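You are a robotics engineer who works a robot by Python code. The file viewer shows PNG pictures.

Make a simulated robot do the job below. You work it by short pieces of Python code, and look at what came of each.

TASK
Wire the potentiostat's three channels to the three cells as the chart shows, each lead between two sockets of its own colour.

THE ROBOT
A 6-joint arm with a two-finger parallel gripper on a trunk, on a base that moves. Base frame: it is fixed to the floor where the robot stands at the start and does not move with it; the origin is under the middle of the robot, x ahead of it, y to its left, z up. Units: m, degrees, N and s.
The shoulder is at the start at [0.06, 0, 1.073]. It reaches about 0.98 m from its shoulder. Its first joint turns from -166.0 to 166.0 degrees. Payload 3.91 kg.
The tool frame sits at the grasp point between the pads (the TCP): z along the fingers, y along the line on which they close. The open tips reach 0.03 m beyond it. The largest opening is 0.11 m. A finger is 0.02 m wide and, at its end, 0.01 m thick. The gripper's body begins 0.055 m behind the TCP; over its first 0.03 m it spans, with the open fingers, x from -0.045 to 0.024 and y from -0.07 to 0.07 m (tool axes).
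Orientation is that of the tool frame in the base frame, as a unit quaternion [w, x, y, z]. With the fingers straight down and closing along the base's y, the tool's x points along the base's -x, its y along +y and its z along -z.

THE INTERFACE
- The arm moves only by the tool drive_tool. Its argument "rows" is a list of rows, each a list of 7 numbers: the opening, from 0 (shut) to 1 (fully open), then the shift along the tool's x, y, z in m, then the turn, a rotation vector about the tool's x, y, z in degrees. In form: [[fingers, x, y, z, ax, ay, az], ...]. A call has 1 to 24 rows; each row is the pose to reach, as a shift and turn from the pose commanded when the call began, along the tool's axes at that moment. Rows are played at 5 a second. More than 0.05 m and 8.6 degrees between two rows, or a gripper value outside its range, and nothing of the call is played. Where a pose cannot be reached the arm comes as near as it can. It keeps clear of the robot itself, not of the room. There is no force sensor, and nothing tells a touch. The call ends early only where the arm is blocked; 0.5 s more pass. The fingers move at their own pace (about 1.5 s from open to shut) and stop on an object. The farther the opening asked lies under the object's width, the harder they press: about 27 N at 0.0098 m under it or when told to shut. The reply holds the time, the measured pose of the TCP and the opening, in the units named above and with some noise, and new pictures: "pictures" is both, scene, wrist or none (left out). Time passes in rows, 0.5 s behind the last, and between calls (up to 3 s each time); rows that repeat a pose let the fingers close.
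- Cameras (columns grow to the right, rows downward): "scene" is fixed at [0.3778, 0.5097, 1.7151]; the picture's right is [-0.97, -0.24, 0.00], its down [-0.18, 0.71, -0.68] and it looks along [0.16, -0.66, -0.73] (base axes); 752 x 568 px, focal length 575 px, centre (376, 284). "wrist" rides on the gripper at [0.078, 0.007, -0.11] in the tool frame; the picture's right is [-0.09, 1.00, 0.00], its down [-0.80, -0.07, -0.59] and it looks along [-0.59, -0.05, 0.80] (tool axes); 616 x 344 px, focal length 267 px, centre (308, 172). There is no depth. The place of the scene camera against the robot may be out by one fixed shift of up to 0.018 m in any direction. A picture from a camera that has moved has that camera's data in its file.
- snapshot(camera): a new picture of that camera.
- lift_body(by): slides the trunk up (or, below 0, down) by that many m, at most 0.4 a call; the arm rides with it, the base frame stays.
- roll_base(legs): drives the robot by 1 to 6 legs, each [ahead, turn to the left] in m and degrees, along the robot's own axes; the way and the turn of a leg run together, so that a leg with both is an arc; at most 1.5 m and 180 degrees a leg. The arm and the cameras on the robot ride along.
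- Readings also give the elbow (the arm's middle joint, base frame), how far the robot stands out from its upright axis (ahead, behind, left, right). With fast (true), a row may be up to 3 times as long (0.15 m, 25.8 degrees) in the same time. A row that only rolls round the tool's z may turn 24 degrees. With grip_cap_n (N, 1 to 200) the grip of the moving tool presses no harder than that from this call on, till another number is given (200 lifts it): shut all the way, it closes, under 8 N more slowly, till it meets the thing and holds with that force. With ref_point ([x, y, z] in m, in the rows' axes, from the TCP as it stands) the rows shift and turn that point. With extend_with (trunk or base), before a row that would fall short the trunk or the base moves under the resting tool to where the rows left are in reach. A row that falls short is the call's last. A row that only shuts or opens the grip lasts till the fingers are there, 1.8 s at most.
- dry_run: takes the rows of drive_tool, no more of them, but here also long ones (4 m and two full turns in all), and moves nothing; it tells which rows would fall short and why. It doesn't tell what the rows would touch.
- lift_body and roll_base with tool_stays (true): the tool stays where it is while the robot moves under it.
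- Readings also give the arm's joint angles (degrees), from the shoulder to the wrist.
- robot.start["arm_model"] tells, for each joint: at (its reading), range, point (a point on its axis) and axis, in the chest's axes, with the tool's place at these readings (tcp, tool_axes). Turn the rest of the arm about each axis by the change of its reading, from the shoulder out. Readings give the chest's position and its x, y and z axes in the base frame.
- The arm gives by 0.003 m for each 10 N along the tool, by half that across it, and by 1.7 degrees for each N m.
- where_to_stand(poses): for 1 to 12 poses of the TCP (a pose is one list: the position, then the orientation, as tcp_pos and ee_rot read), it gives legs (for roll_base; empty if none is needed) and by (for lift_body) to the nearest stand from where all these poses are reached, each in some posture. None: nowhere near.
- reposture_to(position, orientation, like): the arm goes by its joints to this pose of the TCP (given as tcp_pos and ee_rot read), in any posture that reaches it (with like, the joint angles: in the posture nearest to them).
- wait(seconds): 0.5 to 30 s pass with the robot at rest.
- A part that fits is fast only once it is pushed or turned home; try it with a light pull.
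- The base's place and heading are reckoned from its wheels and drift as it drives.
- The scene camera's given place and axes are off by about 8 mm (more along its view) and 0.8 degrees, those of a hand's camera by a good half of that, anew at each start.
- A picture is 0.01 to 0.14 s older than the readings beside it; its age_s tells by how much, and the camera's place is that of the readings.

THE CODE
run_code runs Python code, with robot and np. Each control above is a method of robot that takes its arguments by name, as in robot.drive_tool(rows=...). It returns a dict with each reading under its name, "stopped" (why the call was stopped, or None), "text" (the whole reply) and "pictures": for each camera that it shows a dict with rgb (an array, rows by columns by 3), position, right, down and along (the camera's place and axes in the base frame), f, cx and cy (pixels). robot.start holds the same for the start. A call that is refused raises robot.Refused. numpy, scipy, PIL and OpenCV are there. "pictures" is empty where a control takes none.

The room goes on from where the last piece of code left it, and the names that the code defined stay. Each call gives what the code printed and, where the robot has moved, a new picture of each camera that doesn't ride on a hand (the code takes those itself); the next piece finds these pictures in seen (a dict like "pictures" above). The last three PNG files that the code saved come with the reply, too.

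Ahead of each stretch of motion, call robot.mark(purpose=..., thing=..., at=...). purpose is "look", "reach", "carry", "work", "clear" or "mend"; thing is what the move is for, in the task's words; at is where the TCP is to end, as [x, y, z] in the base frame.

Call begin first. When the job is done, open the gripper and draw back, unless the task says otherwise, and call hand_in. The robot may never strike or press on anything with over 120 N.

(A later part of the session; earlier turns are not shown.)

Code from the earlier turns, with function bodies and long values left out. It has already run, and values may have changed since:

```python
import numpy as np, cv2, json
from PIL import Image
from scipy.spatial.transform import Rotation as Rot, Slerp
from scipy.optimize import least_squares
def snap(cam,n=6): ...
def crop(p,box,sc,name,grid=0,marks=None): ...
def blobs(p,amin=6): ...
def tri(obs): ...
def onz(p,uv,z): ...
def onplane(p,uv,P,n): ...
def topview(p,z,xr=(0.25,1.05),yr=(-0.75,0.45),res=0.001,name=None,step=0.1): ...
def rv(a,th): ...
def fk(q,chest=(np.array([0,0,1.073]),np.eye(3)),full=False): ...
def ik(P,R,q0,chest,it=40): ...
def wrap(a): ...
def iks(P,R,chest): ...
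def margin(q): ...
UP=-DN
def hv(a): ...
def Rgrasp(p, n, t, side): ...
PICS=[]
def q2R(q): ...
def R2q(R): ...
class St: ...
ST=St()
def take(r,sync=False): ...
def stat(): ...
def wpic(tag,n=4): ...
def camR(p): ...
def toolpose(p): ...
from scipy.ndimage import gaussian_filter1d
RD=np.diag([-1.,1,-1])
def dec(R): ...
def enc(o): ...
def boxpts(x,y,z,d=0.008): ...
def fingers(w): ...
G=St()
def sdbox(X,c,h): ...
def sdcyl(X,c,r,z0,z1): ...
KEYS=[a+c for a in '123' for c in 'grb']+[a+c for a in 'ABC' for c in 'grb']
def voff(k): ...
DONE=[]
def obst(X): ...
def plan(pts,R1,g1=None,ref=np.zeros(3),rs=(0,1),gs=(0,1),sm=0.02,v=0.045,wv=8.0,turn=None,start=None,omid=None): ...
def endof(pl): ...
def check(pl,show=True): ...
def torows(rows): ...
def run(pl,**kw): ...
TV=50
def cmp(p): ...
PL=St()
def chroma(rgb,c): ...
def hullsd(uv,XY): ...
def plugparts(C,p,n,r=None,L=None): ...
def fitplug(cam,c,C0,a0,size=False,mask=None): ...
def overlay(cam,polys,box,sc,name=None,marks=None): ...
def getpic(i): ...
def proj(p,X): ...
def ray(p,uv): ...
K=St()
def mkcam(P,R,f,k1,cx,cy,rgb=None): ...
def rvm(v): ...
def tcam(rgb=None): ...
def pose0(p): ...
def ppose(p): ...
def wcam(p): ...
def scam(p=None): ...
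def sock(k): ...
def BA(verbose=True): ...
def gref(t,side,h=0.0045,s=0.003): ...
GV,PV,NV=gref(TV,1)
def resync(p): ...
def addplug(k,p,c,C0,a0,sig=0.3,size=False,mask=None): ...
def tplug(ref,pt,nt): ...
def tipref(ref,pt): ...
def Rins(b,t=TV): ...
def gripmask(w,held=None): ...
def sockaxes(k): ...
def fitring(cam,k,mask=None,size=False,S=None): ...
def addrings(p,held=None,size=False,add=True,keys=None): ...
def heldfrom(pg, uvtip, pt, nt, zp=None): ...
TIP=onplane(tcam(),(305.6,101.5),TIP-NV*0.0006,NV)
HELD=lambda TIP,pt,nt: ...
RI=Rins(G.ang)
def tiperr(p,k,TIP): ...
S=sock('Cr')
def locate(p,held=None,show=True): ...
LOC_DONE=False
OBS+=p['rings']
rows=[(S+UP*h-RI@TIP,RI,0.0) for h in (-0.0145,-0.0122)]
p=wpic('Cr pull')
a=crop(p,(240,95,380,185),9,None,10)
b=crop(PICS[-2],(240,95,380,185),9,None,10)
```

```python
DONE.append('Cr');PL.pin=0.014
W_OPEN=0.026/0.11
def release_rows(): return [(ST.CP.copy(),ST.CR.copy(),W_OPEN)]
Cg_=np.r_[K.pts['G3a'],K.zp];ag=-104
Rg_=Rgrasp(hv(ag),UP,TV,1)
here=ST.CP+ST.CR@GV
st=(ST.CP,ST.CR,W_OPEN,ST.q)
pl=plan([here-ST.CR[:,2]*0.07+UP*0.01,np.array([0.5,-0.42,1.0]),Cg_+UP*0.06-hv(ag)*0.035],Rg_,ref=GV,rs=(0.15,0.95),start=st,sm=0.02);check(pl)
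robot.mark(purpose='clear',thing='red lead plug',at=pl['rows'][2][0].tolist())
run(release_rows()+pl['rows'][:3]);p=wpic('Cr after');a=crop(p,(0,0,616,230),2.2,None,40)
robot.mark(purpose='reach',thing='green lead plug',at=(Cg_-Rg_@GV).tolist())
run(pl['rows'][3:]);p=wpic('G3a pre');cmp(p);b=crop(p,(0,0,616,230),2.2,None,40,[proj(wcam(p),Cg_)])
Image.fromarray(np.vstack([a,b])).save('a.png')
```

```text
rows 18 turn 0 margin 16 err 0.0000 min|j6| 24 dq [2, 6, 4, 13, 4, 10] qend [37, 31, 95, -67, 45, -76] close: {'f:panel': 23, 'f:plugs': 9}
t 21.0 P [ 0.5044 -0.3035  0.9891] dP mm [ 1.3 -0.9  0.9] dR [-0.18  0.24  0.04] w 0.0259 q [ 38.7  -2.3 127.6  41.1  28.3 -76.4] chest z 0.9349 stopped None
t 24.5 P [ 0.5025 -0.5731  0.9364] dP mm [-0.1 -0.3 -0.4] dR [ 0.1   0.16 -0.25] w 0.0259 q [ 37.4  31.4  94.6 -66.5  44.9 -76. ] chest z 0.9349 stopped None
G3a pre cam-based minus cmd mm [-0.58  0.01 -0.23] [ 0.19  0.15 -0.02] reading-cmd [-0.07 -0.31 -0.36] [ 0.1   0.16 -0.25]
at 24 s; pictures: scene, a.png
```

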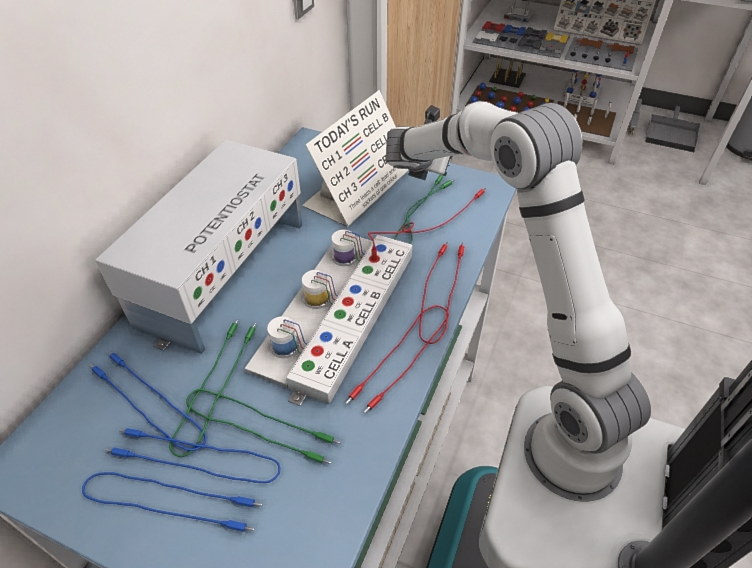

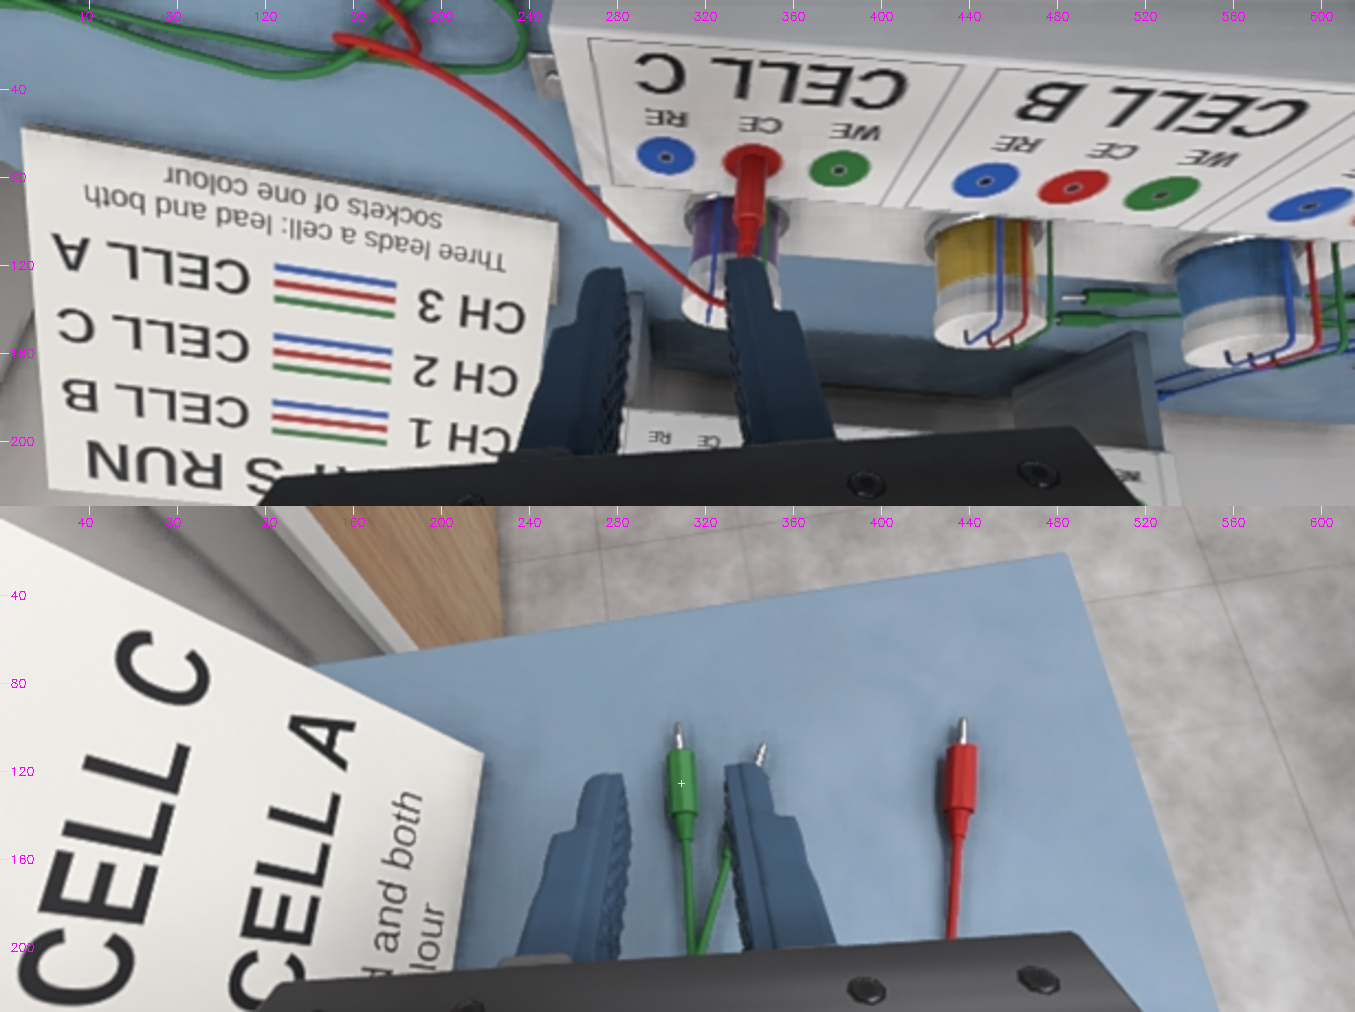

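```python
Sx=snap('scene',10);sc_=scam(Sx)
crop(Sx,(360,160,500,270),10,'a.png',10)
cam=wcam(p);m=gripmask(p['w'])
C,a,q,_=fitplug(cam,'g',Cg_,ag,mask=m);print(C,a,q)
Cb_,ab,q,_=fitplug(sc_,'g',onz(sc_,(447,184),K.zp),-122);print(Cb_,ab,q)
Cr_,ar,q,_=fitplug(cam,'r',onz(cam,(436,124),K.zp),-120,mask=m);print(Cr_,ar,q)
print('pin tip b',onz(cam,(347.3,107.5),K.zp),Cb_+hv(ab)*0.0265)
Rg_=Rgrasp(hv(a),UP,TV,1)
for nm,X in (('front',Cb_+hv(ab)*.0125),('rear',Cb_-hv(ab)*.0125),('boot',Cb_-hv(ab)*.0225)): print(nm,(X-C)@hv(a),(X-C)@Rg_[:,1])
overlay(cam,plugparts(C,hv(a),UP)+plugparts(Cb_,hv(ab),UP),(260,85,400,210),8,'b.png');
```

```text
[ 0.4888 -0.625   0.8547] -104.52027758102219 0.9713685833442123
[ 0.469  -0.6101  0.8547] -125.34799818861418 0.9476556544412114
[ 0.3878 -0.5926  0.8547] -116.21123262073843 0.9453702134891185
pin tip b [ 0.4526 -0.6311  0.8547] [ 0.4537 -0.6317  0.8547]
front 0.0022354529490061976 0.02730680631769421
rear -0.021130891066160708 0.018417826209443725
boot -0.0304774286722275 0.014862234166143582
at 24 s; pictures: a.png, b.png
```

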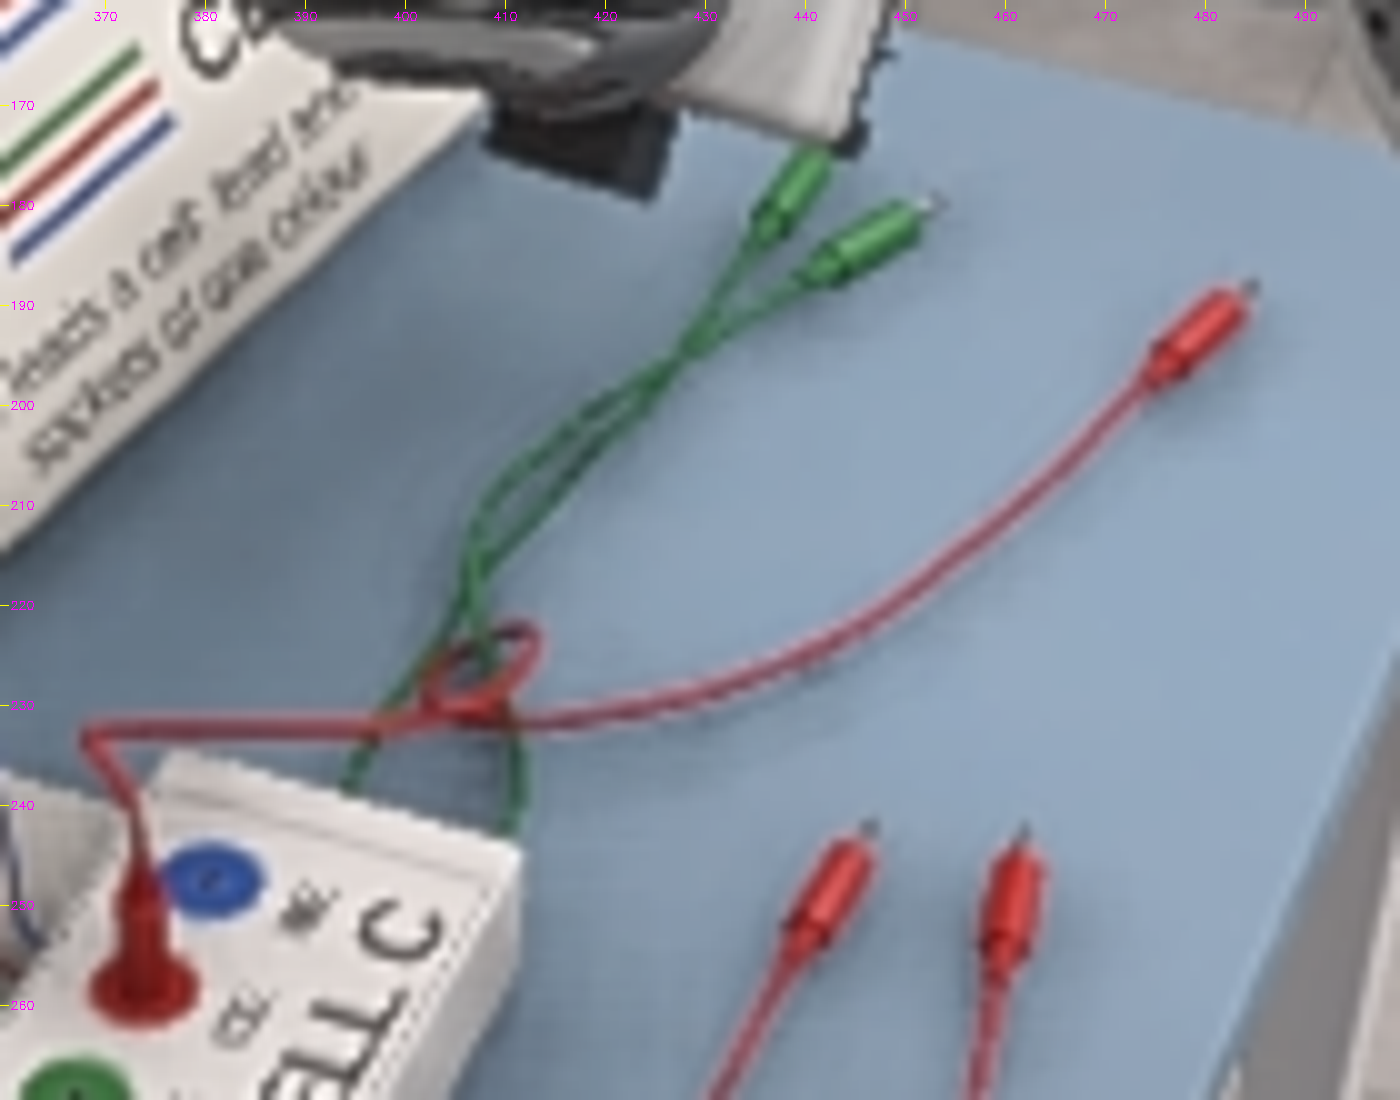

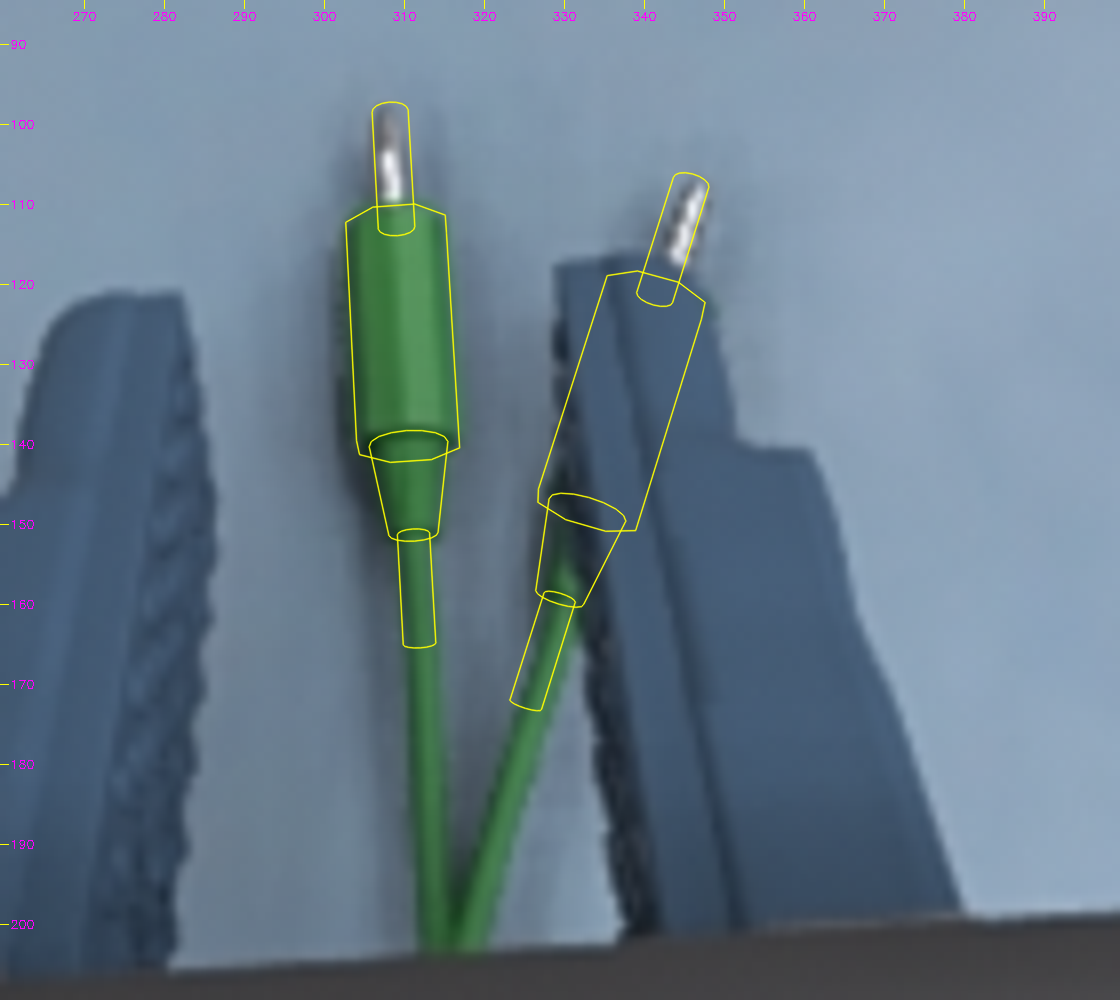

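```python
def grasp(p,C,a,t,side,w=None,dy=0.,press=0.0018,R=None):
    ref,pt,nt=gref(t,side);R=Rgrasp(hv(a),UP,t,side) if R is None else R;resync(p)
    T=C+R[:,1]*dy-UP*press
    robot.mark(purpose='reach',thing=ST.thing,at=(T-R@ref).tolist())
    pl=plan([T+UP*0.02],R,None if w is None else w/0.11,ref=ref,v=0.03);pl2=plan([T],R,ref=ref,v=0.012,start=endof(pl));check(pl2)
    assert pl['m']>0.5 and pl2['m']>0.5
    rows=pl['rows'][:-1]+pl2['rows'] if len(pl['rows'])>1 else pl['rows']+pl2['rows']
    rows=pl['rows']+pl2['rows']
    run(rows+[(rows[-1][0],R,0.0)]);g=wpic('grip');P,Rr=ppose(g)
    print('corner height over table mm',((P+Rr@np.array([-side*.0095,0,.03]))[2]-(K.zp-0.0051))*1e3);return g
ST.thing='green lead plug'
pg=grasp(p,C,a,TV,1,w=0.018,dy=-0.001)
a_=overlay(tcam(pg['rgb']),HELD(TIP,PV,NV),(250,85,370,200),7);b_=crop(PICS[4],(250,85,370,200),7,None,10)
Image.fromarray(np.hstack([a_,b_])).save('a.png')
```

```text
rows 3 turn 0 margin 54 err 0.0000 min|j6| 41 dq [0, 1, 0, 1, 0, 2] qend [40, 39, 93, -73, 41, -69] close: {'f:table': -1}
t 26.7 P [ 0.4959 -0.6057  0.8771] dP mm [1.1 0.3 2.1] dR [ 0.02  0.1  -0.05] w 0.0101 q [ 40.1  38.7  92.4 -72.3  41.6 -69.9] chest z 0.9349 stopped None
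corner height over table mm 0.7713088951722957
at 27 s; pictures: scene, a.png
```

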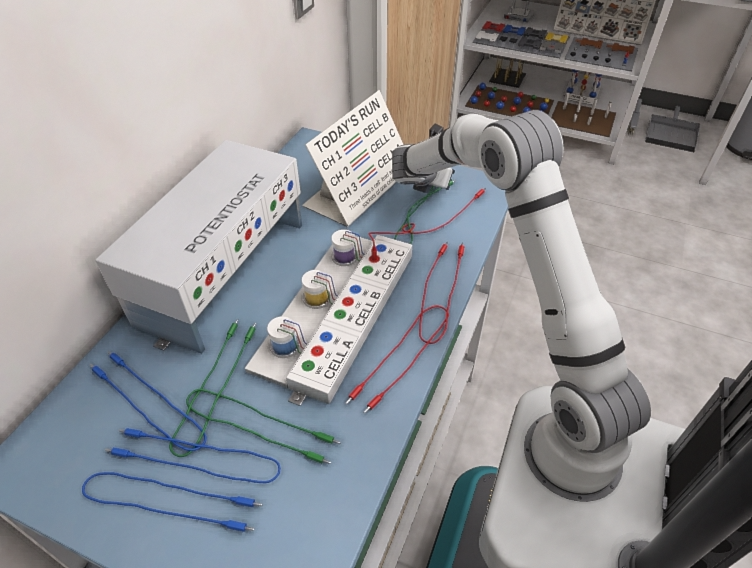

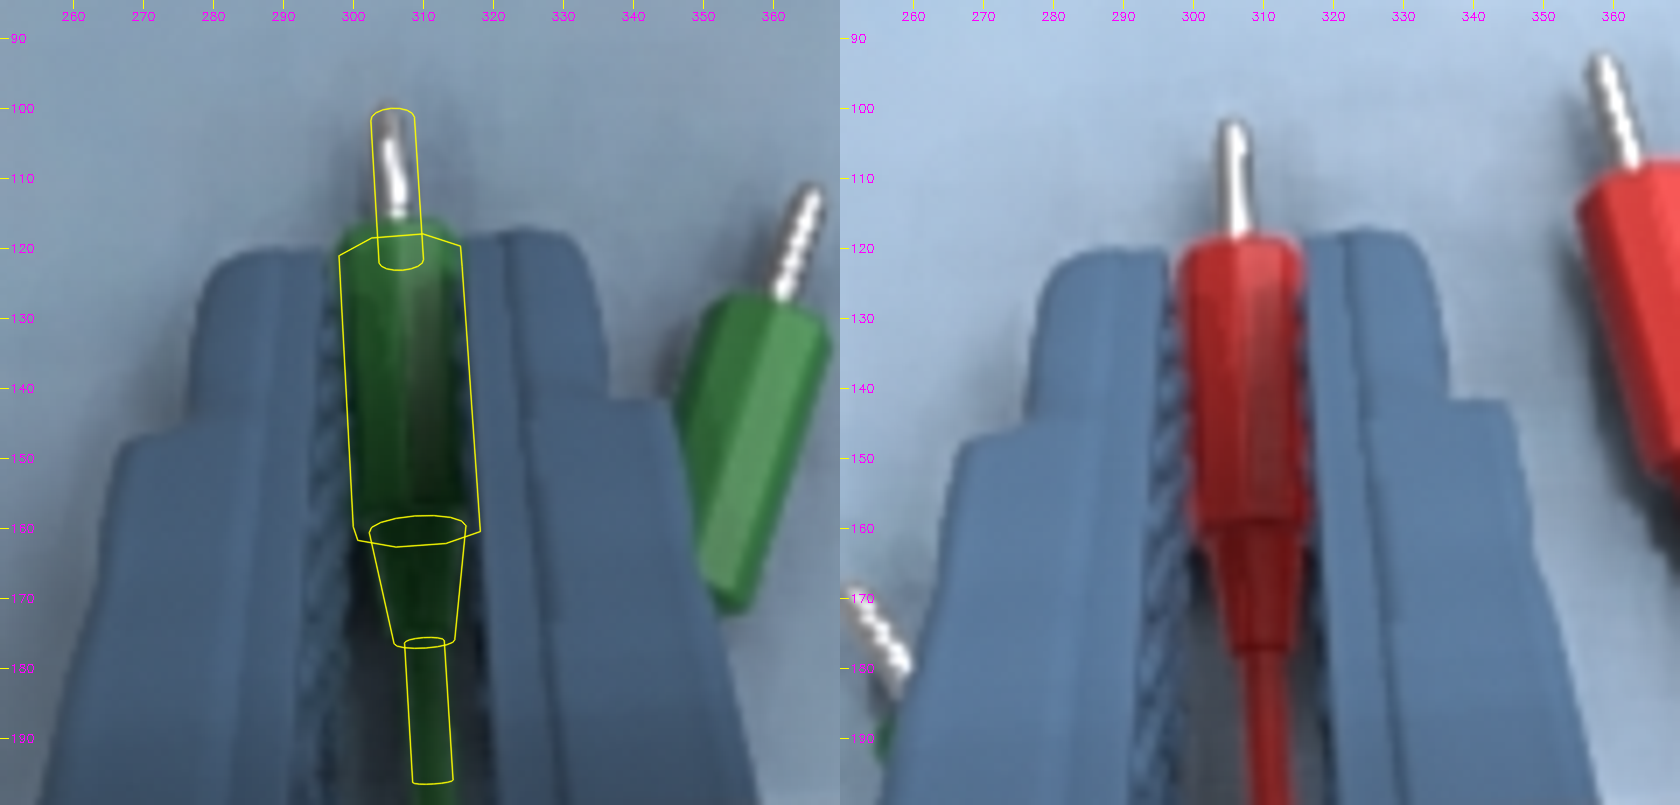

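```python
from scipy.ndimage import map_coordinates
TIPV0=TIP-NV*0.0+0;TIPV0=TIP.copy()
def edge(pg,c,TIP0,pt,nt,show=True):
    # place of the body's front edge along the axis, from the colour step on the plug's top line
    s=np.arange(-0.024,-0.004,0.0001);tc=tcam();im=chroma(pg['rgb'],c);ys=(-.001,0,.001)
    v=np.mean([map_coordinates(im,proj(tc,TIP0+s[:,None]*pt+nt*0.0054+np.array([0,y,0]))[:,::-1].T,order=1) for y in ys],0)
    d=np.convolve(v,np.r_[np.ones(12),-np.ones(12)],'same');d[:15]=0;d[-15:]=0;i=np.argmin(d)
    hi=v[max(i-25,0):i-12].mean();lo=v[i+12:i+25].mean();j=np.arange(i-12,i+12);e=s[i-12]+0.0001*np.clip((v[j]-lo)/(hi-lo),0,1).sum()
    return e
E0=edge(PICS[4],'r',TIPV0,PV,NV);e=edge(pg,'g',TIPV0,PV,NV);print(E0,e)
TIP=TIPV0+PV*(e-E0)
def near(k,p,TIP,pt,nt,name='a.png'):
    fs=locate(p,HELD(TIP,pt,nt));d=tiperr(p,k,TIP);cam=wcam(p);c=proj(tcam(),TIP).astype(int)
    a=overlay(tcam(p['rgb']),HELD(TIP,pt,nt),(c[0]-65,c[1]-40,c[0]+65,c[1]+60),6,None,[proj(cam,sock(k))])
    b=crop(p,(0,0,616,240),1.3,None);b=np.pad(b,((0,a.shape[0]-b.shape[0]),(0,0),(0,0)))
    Image.fromarray(np.hstack([a,b])).save(name);return d
S=sock('Cg');RI=Rins(G.ang);here=ST.CP+ST.CR@TIP
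pl=plan([here+UP*0.08+np.array([0.02,0.03,0]),np.array([0.585,-0.40,0.99]),S+UP*0.085+hv(G.ang)*0.008,S+UP*0.03],RI,ref=TIP,rs=(0.08,0.85),sm=0.02);check(pl)
pl2=plan([S+UP*0.005],RI,ref=TIP,start=endof(pl),v=0.02);check(pl2)
```

```text
-0.014132564388774388 -0.012570492733456257
rows 19 turn 0 margin 17 err 0.0000 min|j6| 22 dq [2, 4, 6, 9, 5, 8] qend [30, 1, 130, 56, 22, -77] close: {'f:table': 19, 'f:plugs': 21}
rows 3 turn 0 margin 15 err 0.0000 min|j6| 20 dq [0, 1, 1, 5, 1, 5] qend [30, 4, 132, 67, 20, -88] close: {'f:panel': 23, 'f:plugs': 18}
at 27 s; pictures: none, as the robot has not moved
```

```python
def plan(pts,R1,g1=None,ref=np.zeros(3),rs=(0,1),gs=(0,1),sm=0.02,v=0.045,wv=8.0,turn=None,start=None,omid=None,slow=None,soft=None):
    P0,R0,g0,q0=start if start else (ST.CP,ST.CR,ST.g,ST.q)
    if g1 is None: g1=g0
    ref=np.array(ref,float);W=np.array([P0+R0@ref]+list(pts),float)
    L=np.r_[0,np.cumsum(np.linalg.norm(np.diff(W,axis=0),axis=1)+1e-9)];n=601;s=np.linspace(0,1,n)
    X=np.stack([np.interp(s*L[-1],L,W[:,i]) for i in range(3)],1)
    if len(W)>2 and sm>0:
        E=np.vstack([2*X[0]-X[:0:-1],X,2*X[-1]-X[-2::-1]]);X=gaussian_filter1d(E,min(sm/L[-1]*n,n/5),axis=0)[n-1:2*n-1]
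    o0=dec(R0);o1=dec(R1);o1[2]=o0[2]+np.radians(wrap(np.degrees(o1[2]-o0[2])))
    u=np.clip((s-rs[0])/(rs[1]-rs[0]),0,1);u=0.6*u+0.4*u*u*(3-2*u)
    vl=np.full(n,v)
    if slow: vl=np.minimum(vl,slow+0.7*(1-s)*L[-1])
    if soft: vl=np.minimum(vl,soft+0.5*s*L[-1])
    best=None
    for tn in ([turn] if turn is not None else [0,-1 if o1[2]>o0[2] else 1]):
        O=o0+u[:,None]*(o1+[0,0,2*np.pi*tn]-o0)
        if omid is not None: O=O+(4*u*(1-u))[:,None]*np.array(omid)
        RRm=(Rot.from_rotvec(O*[1,1,0])*Rot.from_rotvec(O*[0,0,1])).as_matrix()@RD
        PP=X-RRm@ref
        rr=Rot.from_matrix(RRm);da=np.degrees((rr[1:]*rr[:-1].inv()).magnitude())
        c=np.r_[0,np.cumsum(np.maximum(np.linalg.norm(np.diff(PP,axis=0),axis=1)/vl[1:],da/wv)+1e-9)]
        w0=1 if soft else 0.5;w1=1 if slow else 0.5
        N=int(np.ceil(c[-1]+(2-w0-w1 if c[-1]>1 else 0)))
        wt=np.ones(N)
        if N>2: wt[0]=w0;wt[-1]=w1
        si=np.interp(np.cumsum(wt)/wt.sum()*c[-1],c,s)
        rows=[];q=np.array(q0,float);Q=[];err=0
        for x in si:
            o=np.array([np.interp(x,s,O[:,i]) for i in range(3)]);R=enc(o);P=np.array([np.interp(x,s,X[:,i]) for i in range(3)])-R@ref
            g=g0+(g1-g0)*np.clip((x-gs[0])/(gs[1]-gs[0]),0,1);rows.append((P,R,g))
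            q,e=ik(P,R,q,ST.chest);Q.append(q);err=max(err,e)
        Q=np.array(Q);m=min(margin(q) for q in Q)
        pl=dict(rows=rows,Q=Q,m=m,err=err,turn=tn,q0=np.array(q0))
        if best is None or (m>best['m'] and err<1e-3): best=pl
        if m>2 and err<1e-3: break
    return best
pl=plan([here+UP*0.08+np.array([0.02,0.03,0]),np.array([0.585,-0.40,0.99]),S+UP*0.085+hv(G.ang)*0.008,S+UP*0.04,S+UP*0.005],RI,ref=TIP,rs=(0.08,0.8),sm=0.018,slow=0.008);check(pl)
robot.mark(purpose='carry',thing='green lead plug to cell C green socket',at=(S-UP*0.014-RI@TIP).tolist())
run(pl);p=wpic('Cg near');cmp(p);near('Cg',p,TIP,PV,NV);
```

```text
rows 21 turn 0 margin 15 err 0.0000 min|j6| 20 dq [3, 4, 6, 11, 4, 12] qend [30, 4, 132, 67, 20, -88] close: {'f:table': 18, 'f:panel': 23, 'f:plugs': 18}
t 31.4 P [ 0.5577 -0.2556  0.938 ] dP mm [2. 0. 1.] dR [-0.13  0.23 -0.23] w 0.0101 q [ 29.6   3.7 131.5  65.   19.5 -86.3] chest z 0.9349 stopped None
Cg near cam-based minus cmd mm [ 0.63 -1.45  1.62] [-0.2   0.31 -0.06] reading-cmd [2.02 0.01 1.04] [-0.13  0.23 -0.23]
Cg near d [-1.   1.1 -0.4 -0.3  0.1  0.9] {'Ab': [0.3, -0.1], 'Bg': [0.0, 0.0], 'Br': [0.0, -0.0], 'Bb': [-0.1, 0.0], 'Cg': [0.0, -0.1], 'Cb': [0.0, 0.1]}
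tip-socket mm: along row 0.24, across 0.09, off face 5.82
at 31 s; pictures: scene, a.png
```

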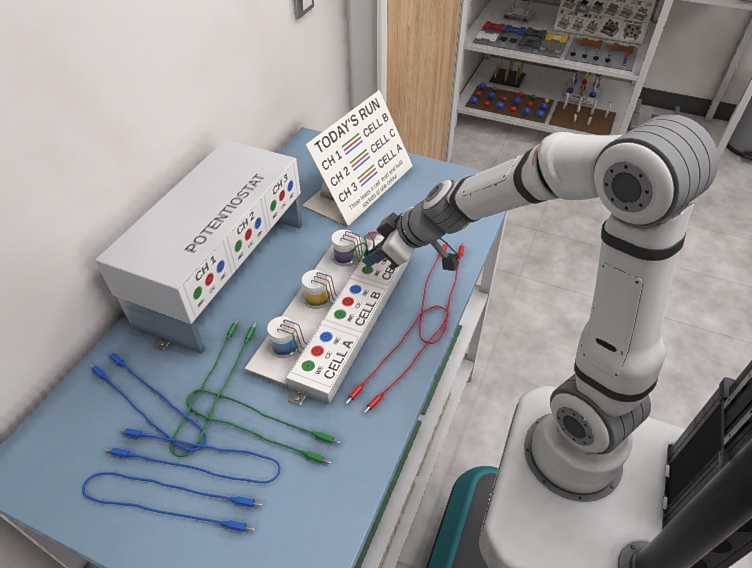

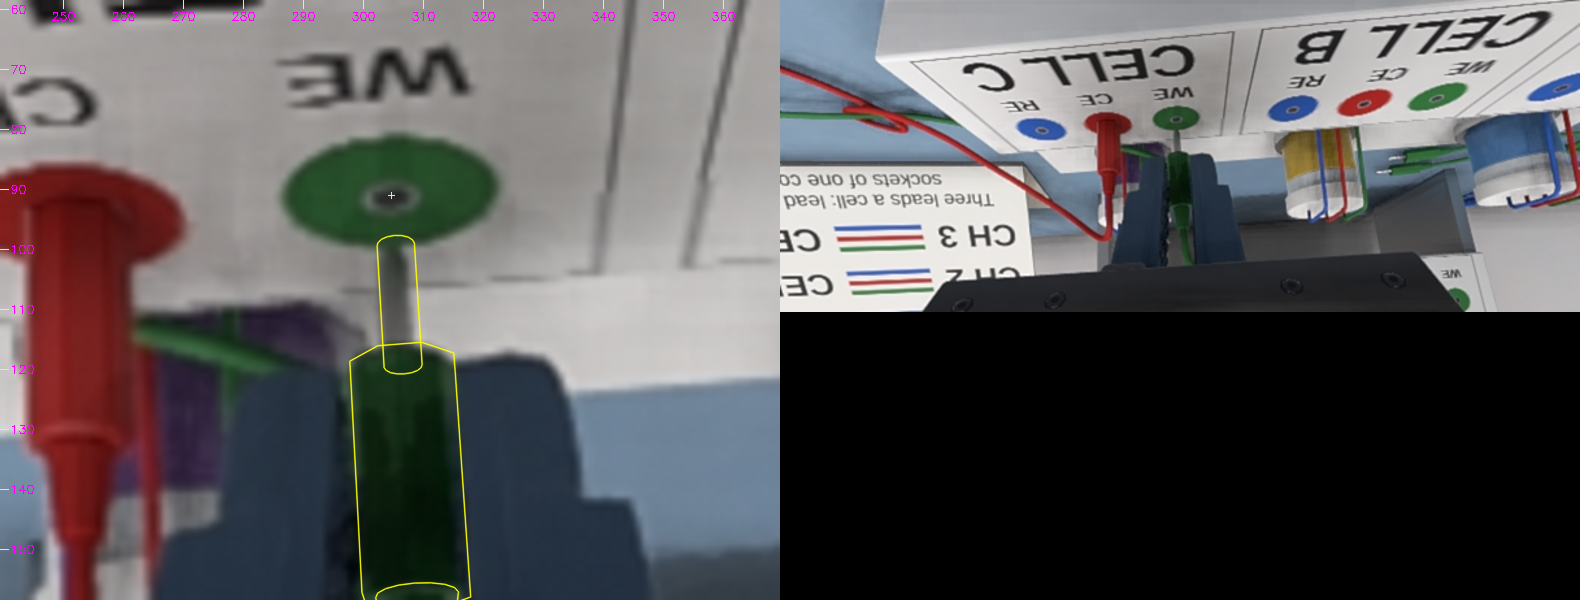

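```python
def seat(k,p,TIP,pt,nt,over=0.0045,pull=0.0017,name='a.png'):
    global OBS
    OBS+=p.get('rings',[]);resync(p);S=sock(k);n=sockaxes(k)[2];R=ST.CR.copy();h0=(ST.CP+R@TIP-S)@n
    robot.mark(purpose='work',thing=ST.thing+' into its socket',at=(S-n*0.014-R@TIP).tolist())
    hs=[h0-0.002,0.001,-0.002,-0.006,-0.010,-0.014,-0.014-over*0.7,-0.014-over]
    run([(S+n*h-R@TIP,R,0.0) for h in hs]);p1=wpic(k+' in');locate(p1,HELD(TIP,pt,nt),False);d1=tiperr(p1,k,TIP)
    c=proj(tcam(),TIP).astype(int);box=(c[0]-65,c[1]-25,c[0]+65,c[1]+85)
    ims=[overlay(tcam(p1['rgb']),HELD(TIP,pt,nt)[:1],box,6,None,[proj(wcam(p1),S)])];ok=d1@n<-0.0130
    if ok:
        run([(S+n*h-R@TIP,R,0.0) for h in (d1@n-0.0005,d1@n+pull)]);p2=wpic(k+' pull');locate(p2,HELD(TIP,pt,nt),False);d2=tiperr(p2,k,TIP)
        ims.append(crop(p2,box,6,None,10,[proj(wcam(p2),S)]));ok=(d2-d1)@n<0.0007;OBS+=p2.get('rings',[])
    Image.fromarray(np.hstack(ims)).save(name);print('SEATED' if ok else 'NOT SURE');return ok
ok=seat('Cg',p,TIP,PV,NV)
```

```text
t 33.5 P [ 0.5549 -0.2563  0.9201] dP mm [-0.8 -0.7  6.6] dR [-0.23 -0.38 -0.13] w 0.0101 q [ 29.7   5.9 133.2  77.1  18.4 -99. ] chest z 0.9349 stopped None
tip-socket mm: along row 0.39, across -0.21, off face -13.83
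t 34.2 P [ 0.5552 -0.2564  0.9203] dP mm [-0.5 -0.8  0.5] dR [-0.07  0.19 -0.1 ] w 0.0101 q [ 29.7   5.7 132.9  74.7  18.4 -96.5] chest z 0.9347 stopped None
tip-socket mm: along row 0.41, across -0.23, off face -13.83
SEATED
at 34 s; pictures: scene, a.png
```

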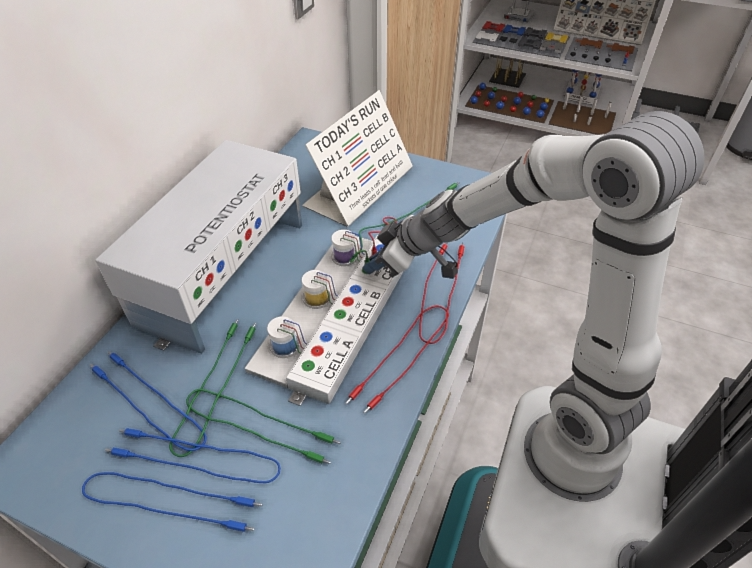

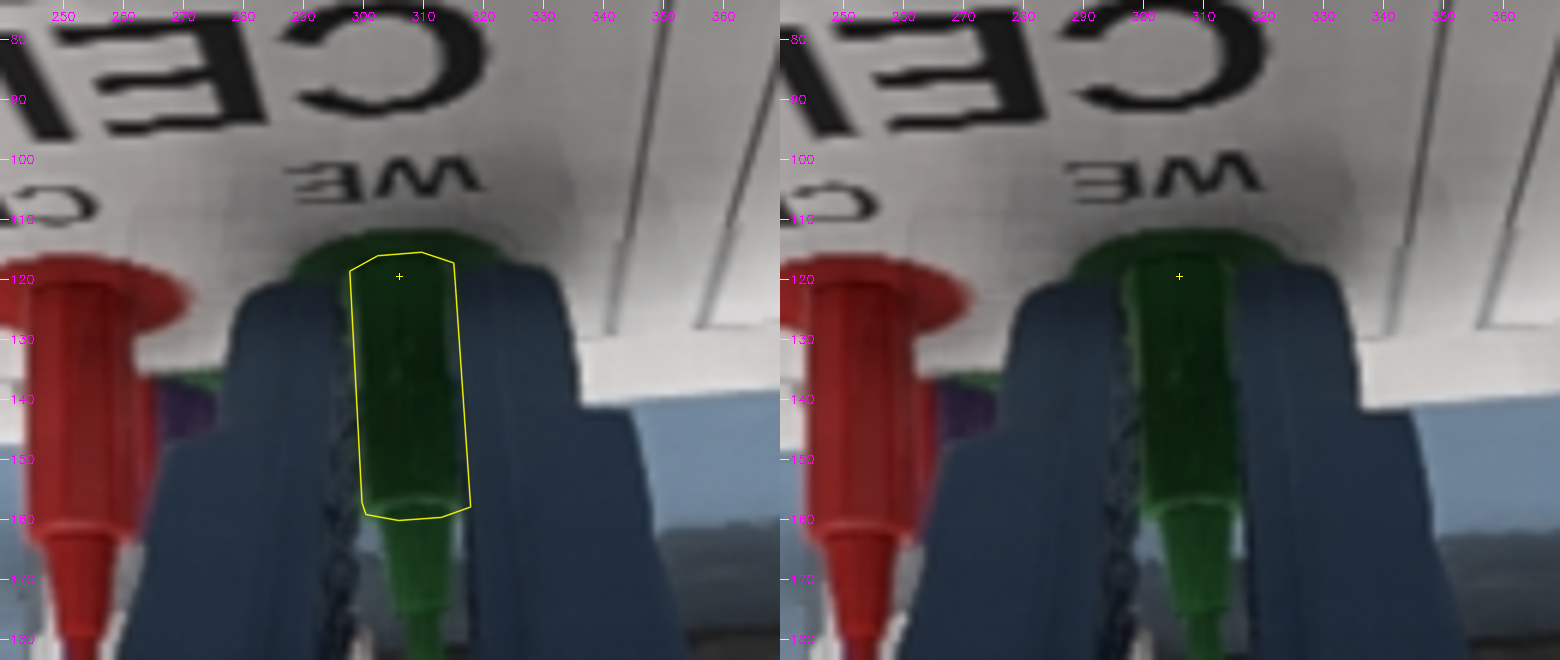

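```python
DONE.append('Cg')
TH=12
GH,PH,NH=gref(TH,-1,0.0043,0.0);print(GH,PH,NH)
def gref(t,side,h=0.0045,s=None):
    if s is None: s=0.003 if side>0 else 0.0075
    t=np.radians(t);pt=np.array([side*np.cos(t),0,np.sin(t)]);nt=np.array([side*np.sin(t),0,-np.cos(t)])
    return np.array([-side*0.0095,0,0.03])+h*nt+s*pt,pt,nt
GH,PH,NH=gref(TH,-1);print(GH,PH,NH,[(np.array([x,0,.03])-GH)@PH for x in(-.01,.01)],[(np.array([x,0,.03])-GH)@NH for x in(-.01,.01)])
```

```text
[0.0086 0.     0.0258] [-0.9781  0.      0.2079] [-0.2079  0.     -0.9781]
[0.0012 0.     0.0272] [-0.9781  0.      0.2079] [-0.2079  0.     -0.9781] [np.float64(0.011573878214309209), np.float64(-0.007989073800366906)] [np.float64(-0.00044572202905369165), np.float64(-0.004603955845408878)]
at 34 s; pictures: none, as the robot has not moved
```

```python
def gref(t,side,h=0.0043,s=None):
    if s is None: s=0.003 if side>0 else 0.0100
    t=np.radians(t);pt=np.array([side*np.cos(t),0,np.sin(t)]);nt=np.array([side*np.sin(t),0,-np.cos(t)])
    return np.array([-side*0.0095,0,0.03])+h*nt+s*pt,pt,nt
GH,PH,NH=gref(TH,-1);GV=gref(TV,1)[0]
def leave(vias,C,a,t,side,up=0.06,back=0.0,out=None,rs=(0.15,0.95),turn=None,omid=None,R=None,do=True,w=None):
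    ref=gref(t,side)[0];R=Rgrasp(hv(a),UP,t,side) if R is None else R;here=ST.CP+ST.CR@ref
    out=-ST.CR[:,2]*0.07+UP*0.01 if out is None else out
    pl=plan([here+out]+list(vias)+[C+UP*up-hv(a)*back],R,None if w is None else w/0.11,ref=ref,rs=rs,gs=(0.4,0.9),start=(ST.CP,ST.CR,W_OPEN,ST.q),sm=0.02,turn=turn,omid=omid,soft=0.015);check(pl)
    pl['end']=C-R@ref
    return pl
def goleave(pl,thing):
    robot.mark(purpose='clear',thing=ST.thing,at=pl['rows'][2][0].tolist())
    run(release_rows()+pl['rows'][:3]);ST.thing=thing
    robot.mark(purpose='reach',thing=thing,at=pl['end'].tolist())
    run(pl['rows'][3:]);return wpic('pre '+thing)
def look(p,name='a.png',polys=(),sbox=(40,130,520,568)):
    global SC
    SC=scam(snap('scene',6))
    a=overlay(wcam(p),polys,(0,0,616,240),2.3)
    Image.fromarray(a).save(name);crop(SC,sbox,min(1400/(sbox[2]-sbox[0]),1100/(sbox[3]-sbox[1])),'s.png',20)
pl=leave([np.array([0.46,-0.42,1.0])],Cr_,ar,TH,-1,up=0.06,back=0.0)
print(np.round(pl['Q']))
```

```text
rows 18 turn 0 margin 13 err 0.0000 min|j6| 20 dq [3, 5, 4, 12, 5, 14] qend [55, 31, 83, -11, 59, 57] close: {'f:panel': 22, 'f:plugs': 7}
[[ 31.   3. 133.  68.  20. -90.]
 [ 32.  -2. 134.  59.  23. -81.]
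 [ 36.  -5. 132.  47.  28. -68.]
 [ 39.  -4. 128.  39.  32. -56.]
 [ 41.  -2. 124.  33.  36. -45.]
 [ 43.  -1. 120.  28.  39. -35.]
 [ 45.   1. 117.  23.  42. -25.]
 [ 46.   3. 113.  19.  45. -15.]
 [ 47.   5. 109.  15.  48.  -6.]
 [ 48.   7. 106.  11.  51.   3.]
 [ 49.  10. 103.   8.  52.  11.]
 [ 49.  12. 101.   4.  54.  20.]
 [ 50.  15.  98.   1.  55.  28.]
 [ 51.  18.  96.  -2.  56.  36.]
 [ 51.  21.  93.  -5.  57.  44.]
 [ 52.  25.  89.  -8.  58.  52.]
 [ 54.  29.  85. -11.  59.  58.]
 [ 55.  31.  83. -11.  59.  57.]]
at 34 s; pictures: none, as the robot has not moved
```

```python
p=goleave(pl,'red lead second plug');cmp(p)
look(p,polys=plugparts(Cr_,hv(ar),UP),sbox=(300,130,520,330))
```

```text
t 35.9 P [ 0.5065 -0.2628  0.9869] dP mm [-0.7  0.5  1.8] dR [ 0.11 -0.17 -0.04] w 0.0258 q [ 35.7  -5.3 131.8  47.2  28.3 -67.7] chest z 0.9349 stopped None
t 39.4 P [ 0.3911 -0.5857  0.9431] dP mm [0.2 0.7 1.4] dR [-0.06  0.14 -0.03] w 0.0258 q [ 55.3  31.2  82.7 -11.1  59.1  57.1] chest z 0.9349 stopped None
pre red lead second plug cam-based minus cmd mm [0.27 0.06 0.66] [-0.08  0.15 -0.01] reading-cmd [0.21 0.66 1.38] [-0.06  0.14 -0.03]
at 39 s; pictures: scene, a.png, s.png
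```

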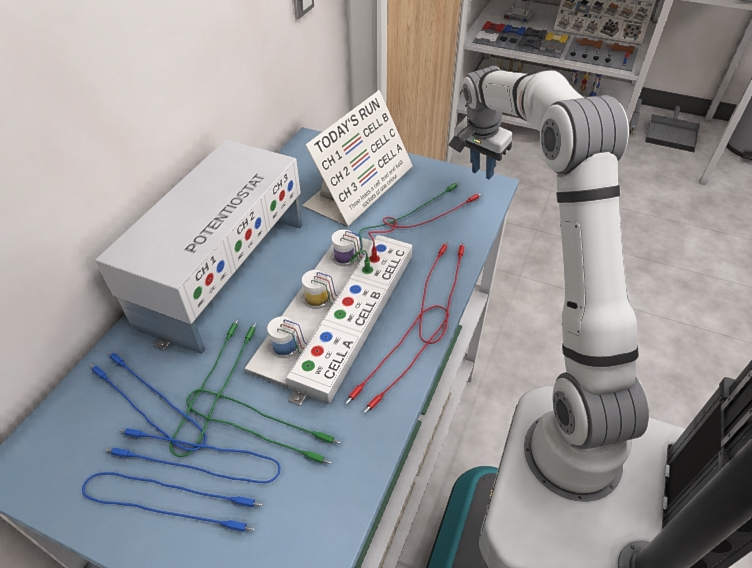

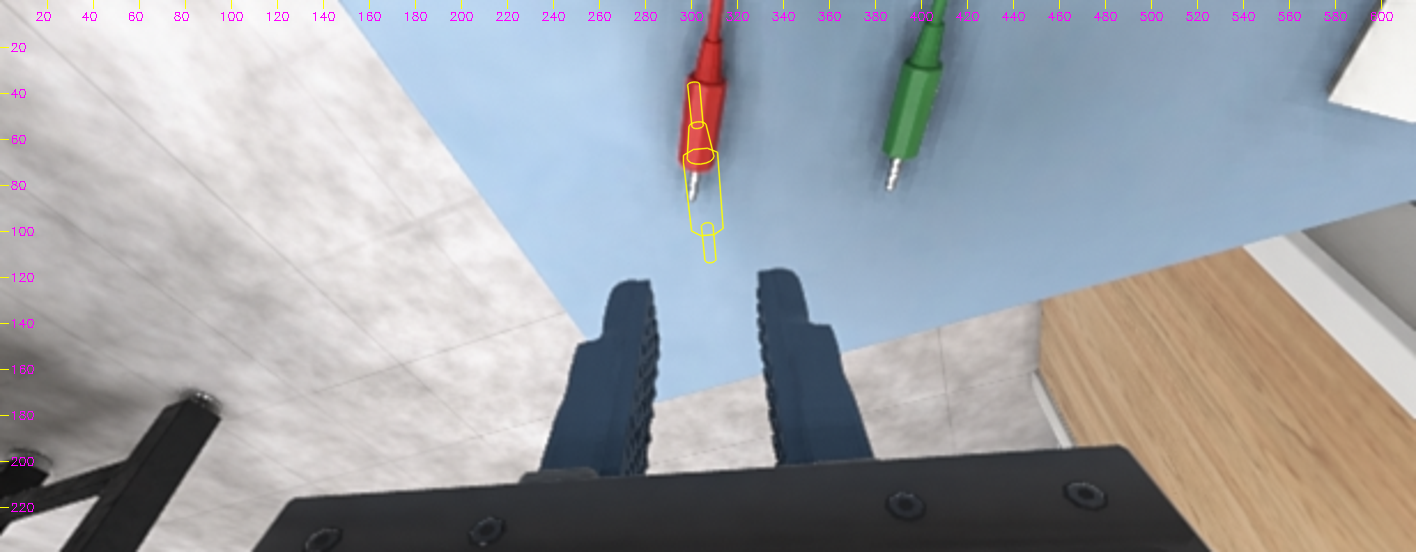

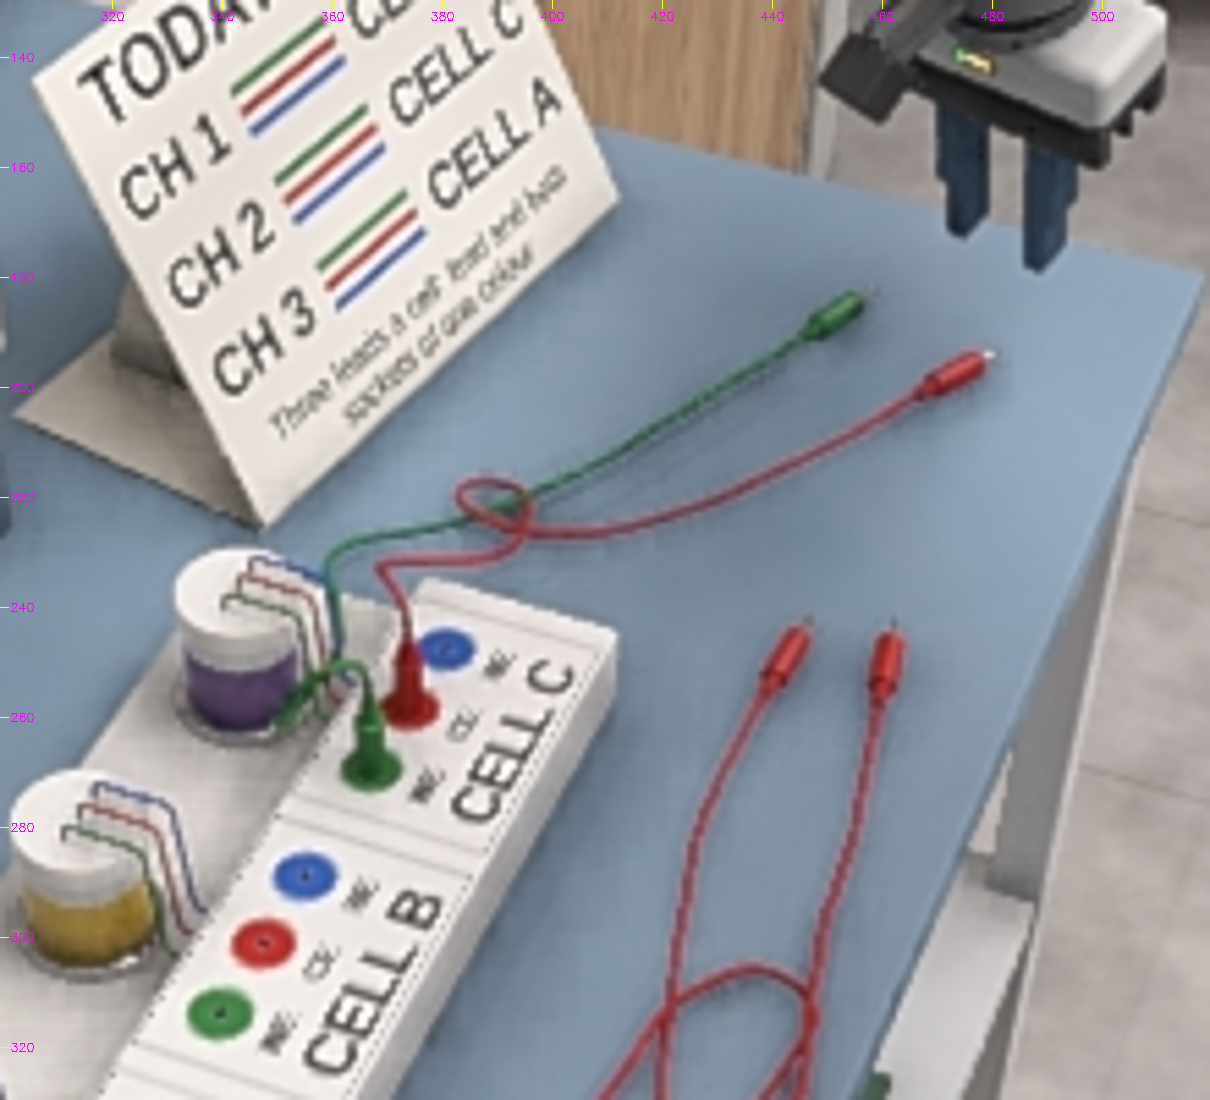

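```python
def findw(p,c,uv,a0):
    cam=wcam(p);C,a,q,_=fitplug(cam,c,onz(cam,uv,K.zp),a0,mask=gripmask(p['w']));print('wrist',C,round(a,1),round(q,3));return C,a
def finds(c,uv,a0):
    C,a,q,_=fitplug(SC,c,onz(SC,uv,K.zp) if len(uv)==2 else uv,a0);print('scene',C,round(a,1),round(q,3));return C,a
C,a=findw(p,'r',(304,52),-125);finds('r',(474,197),-125)
Cn,an=findw(p,'g',(395,47),-125);finds('g',(452,186),-125)
pg=grasp(p,C,a,TH,-1)
TIPH0=tipref(GH,PH)+[0,0.0004,0]
overlay(tcam(pg['rgb']),HELD(TIPH0,PH,NH),(240,100,380,210),9,'a.png');
```

```text
wrist [ 0.3993 -0.5723  0.8547] -129.2 0.97
scene [ 0.3996 -0.5729  0.8547] -128.7 0.948
wrist [ 0.4546 -0.6014  0.8547] -122.4 0.939
scene [ 0.4553 -0.6011  0.8547] -122.2 0.944
rows 3 turn 0 margin 59 err 0.0000 min|j6| 54 dq [0, 1, 1, 0, 1, 0] qend [53, 34, 88, -14, 54, 75] close: {'f:table': -1}
t 41.6 P [ 0.404  -0.5666  0.8813] dP mm [0.4 0.3 1.4] dR [-0.22  0.09 -0.31] w 0.0099 q [ 52.8  34.2  87.8 -13.9  54.2  75.5] chest z 0.9349 stopped None
corner height over table mm 0.4679209567061138
at 42 s; pictures: scene, a.png
```

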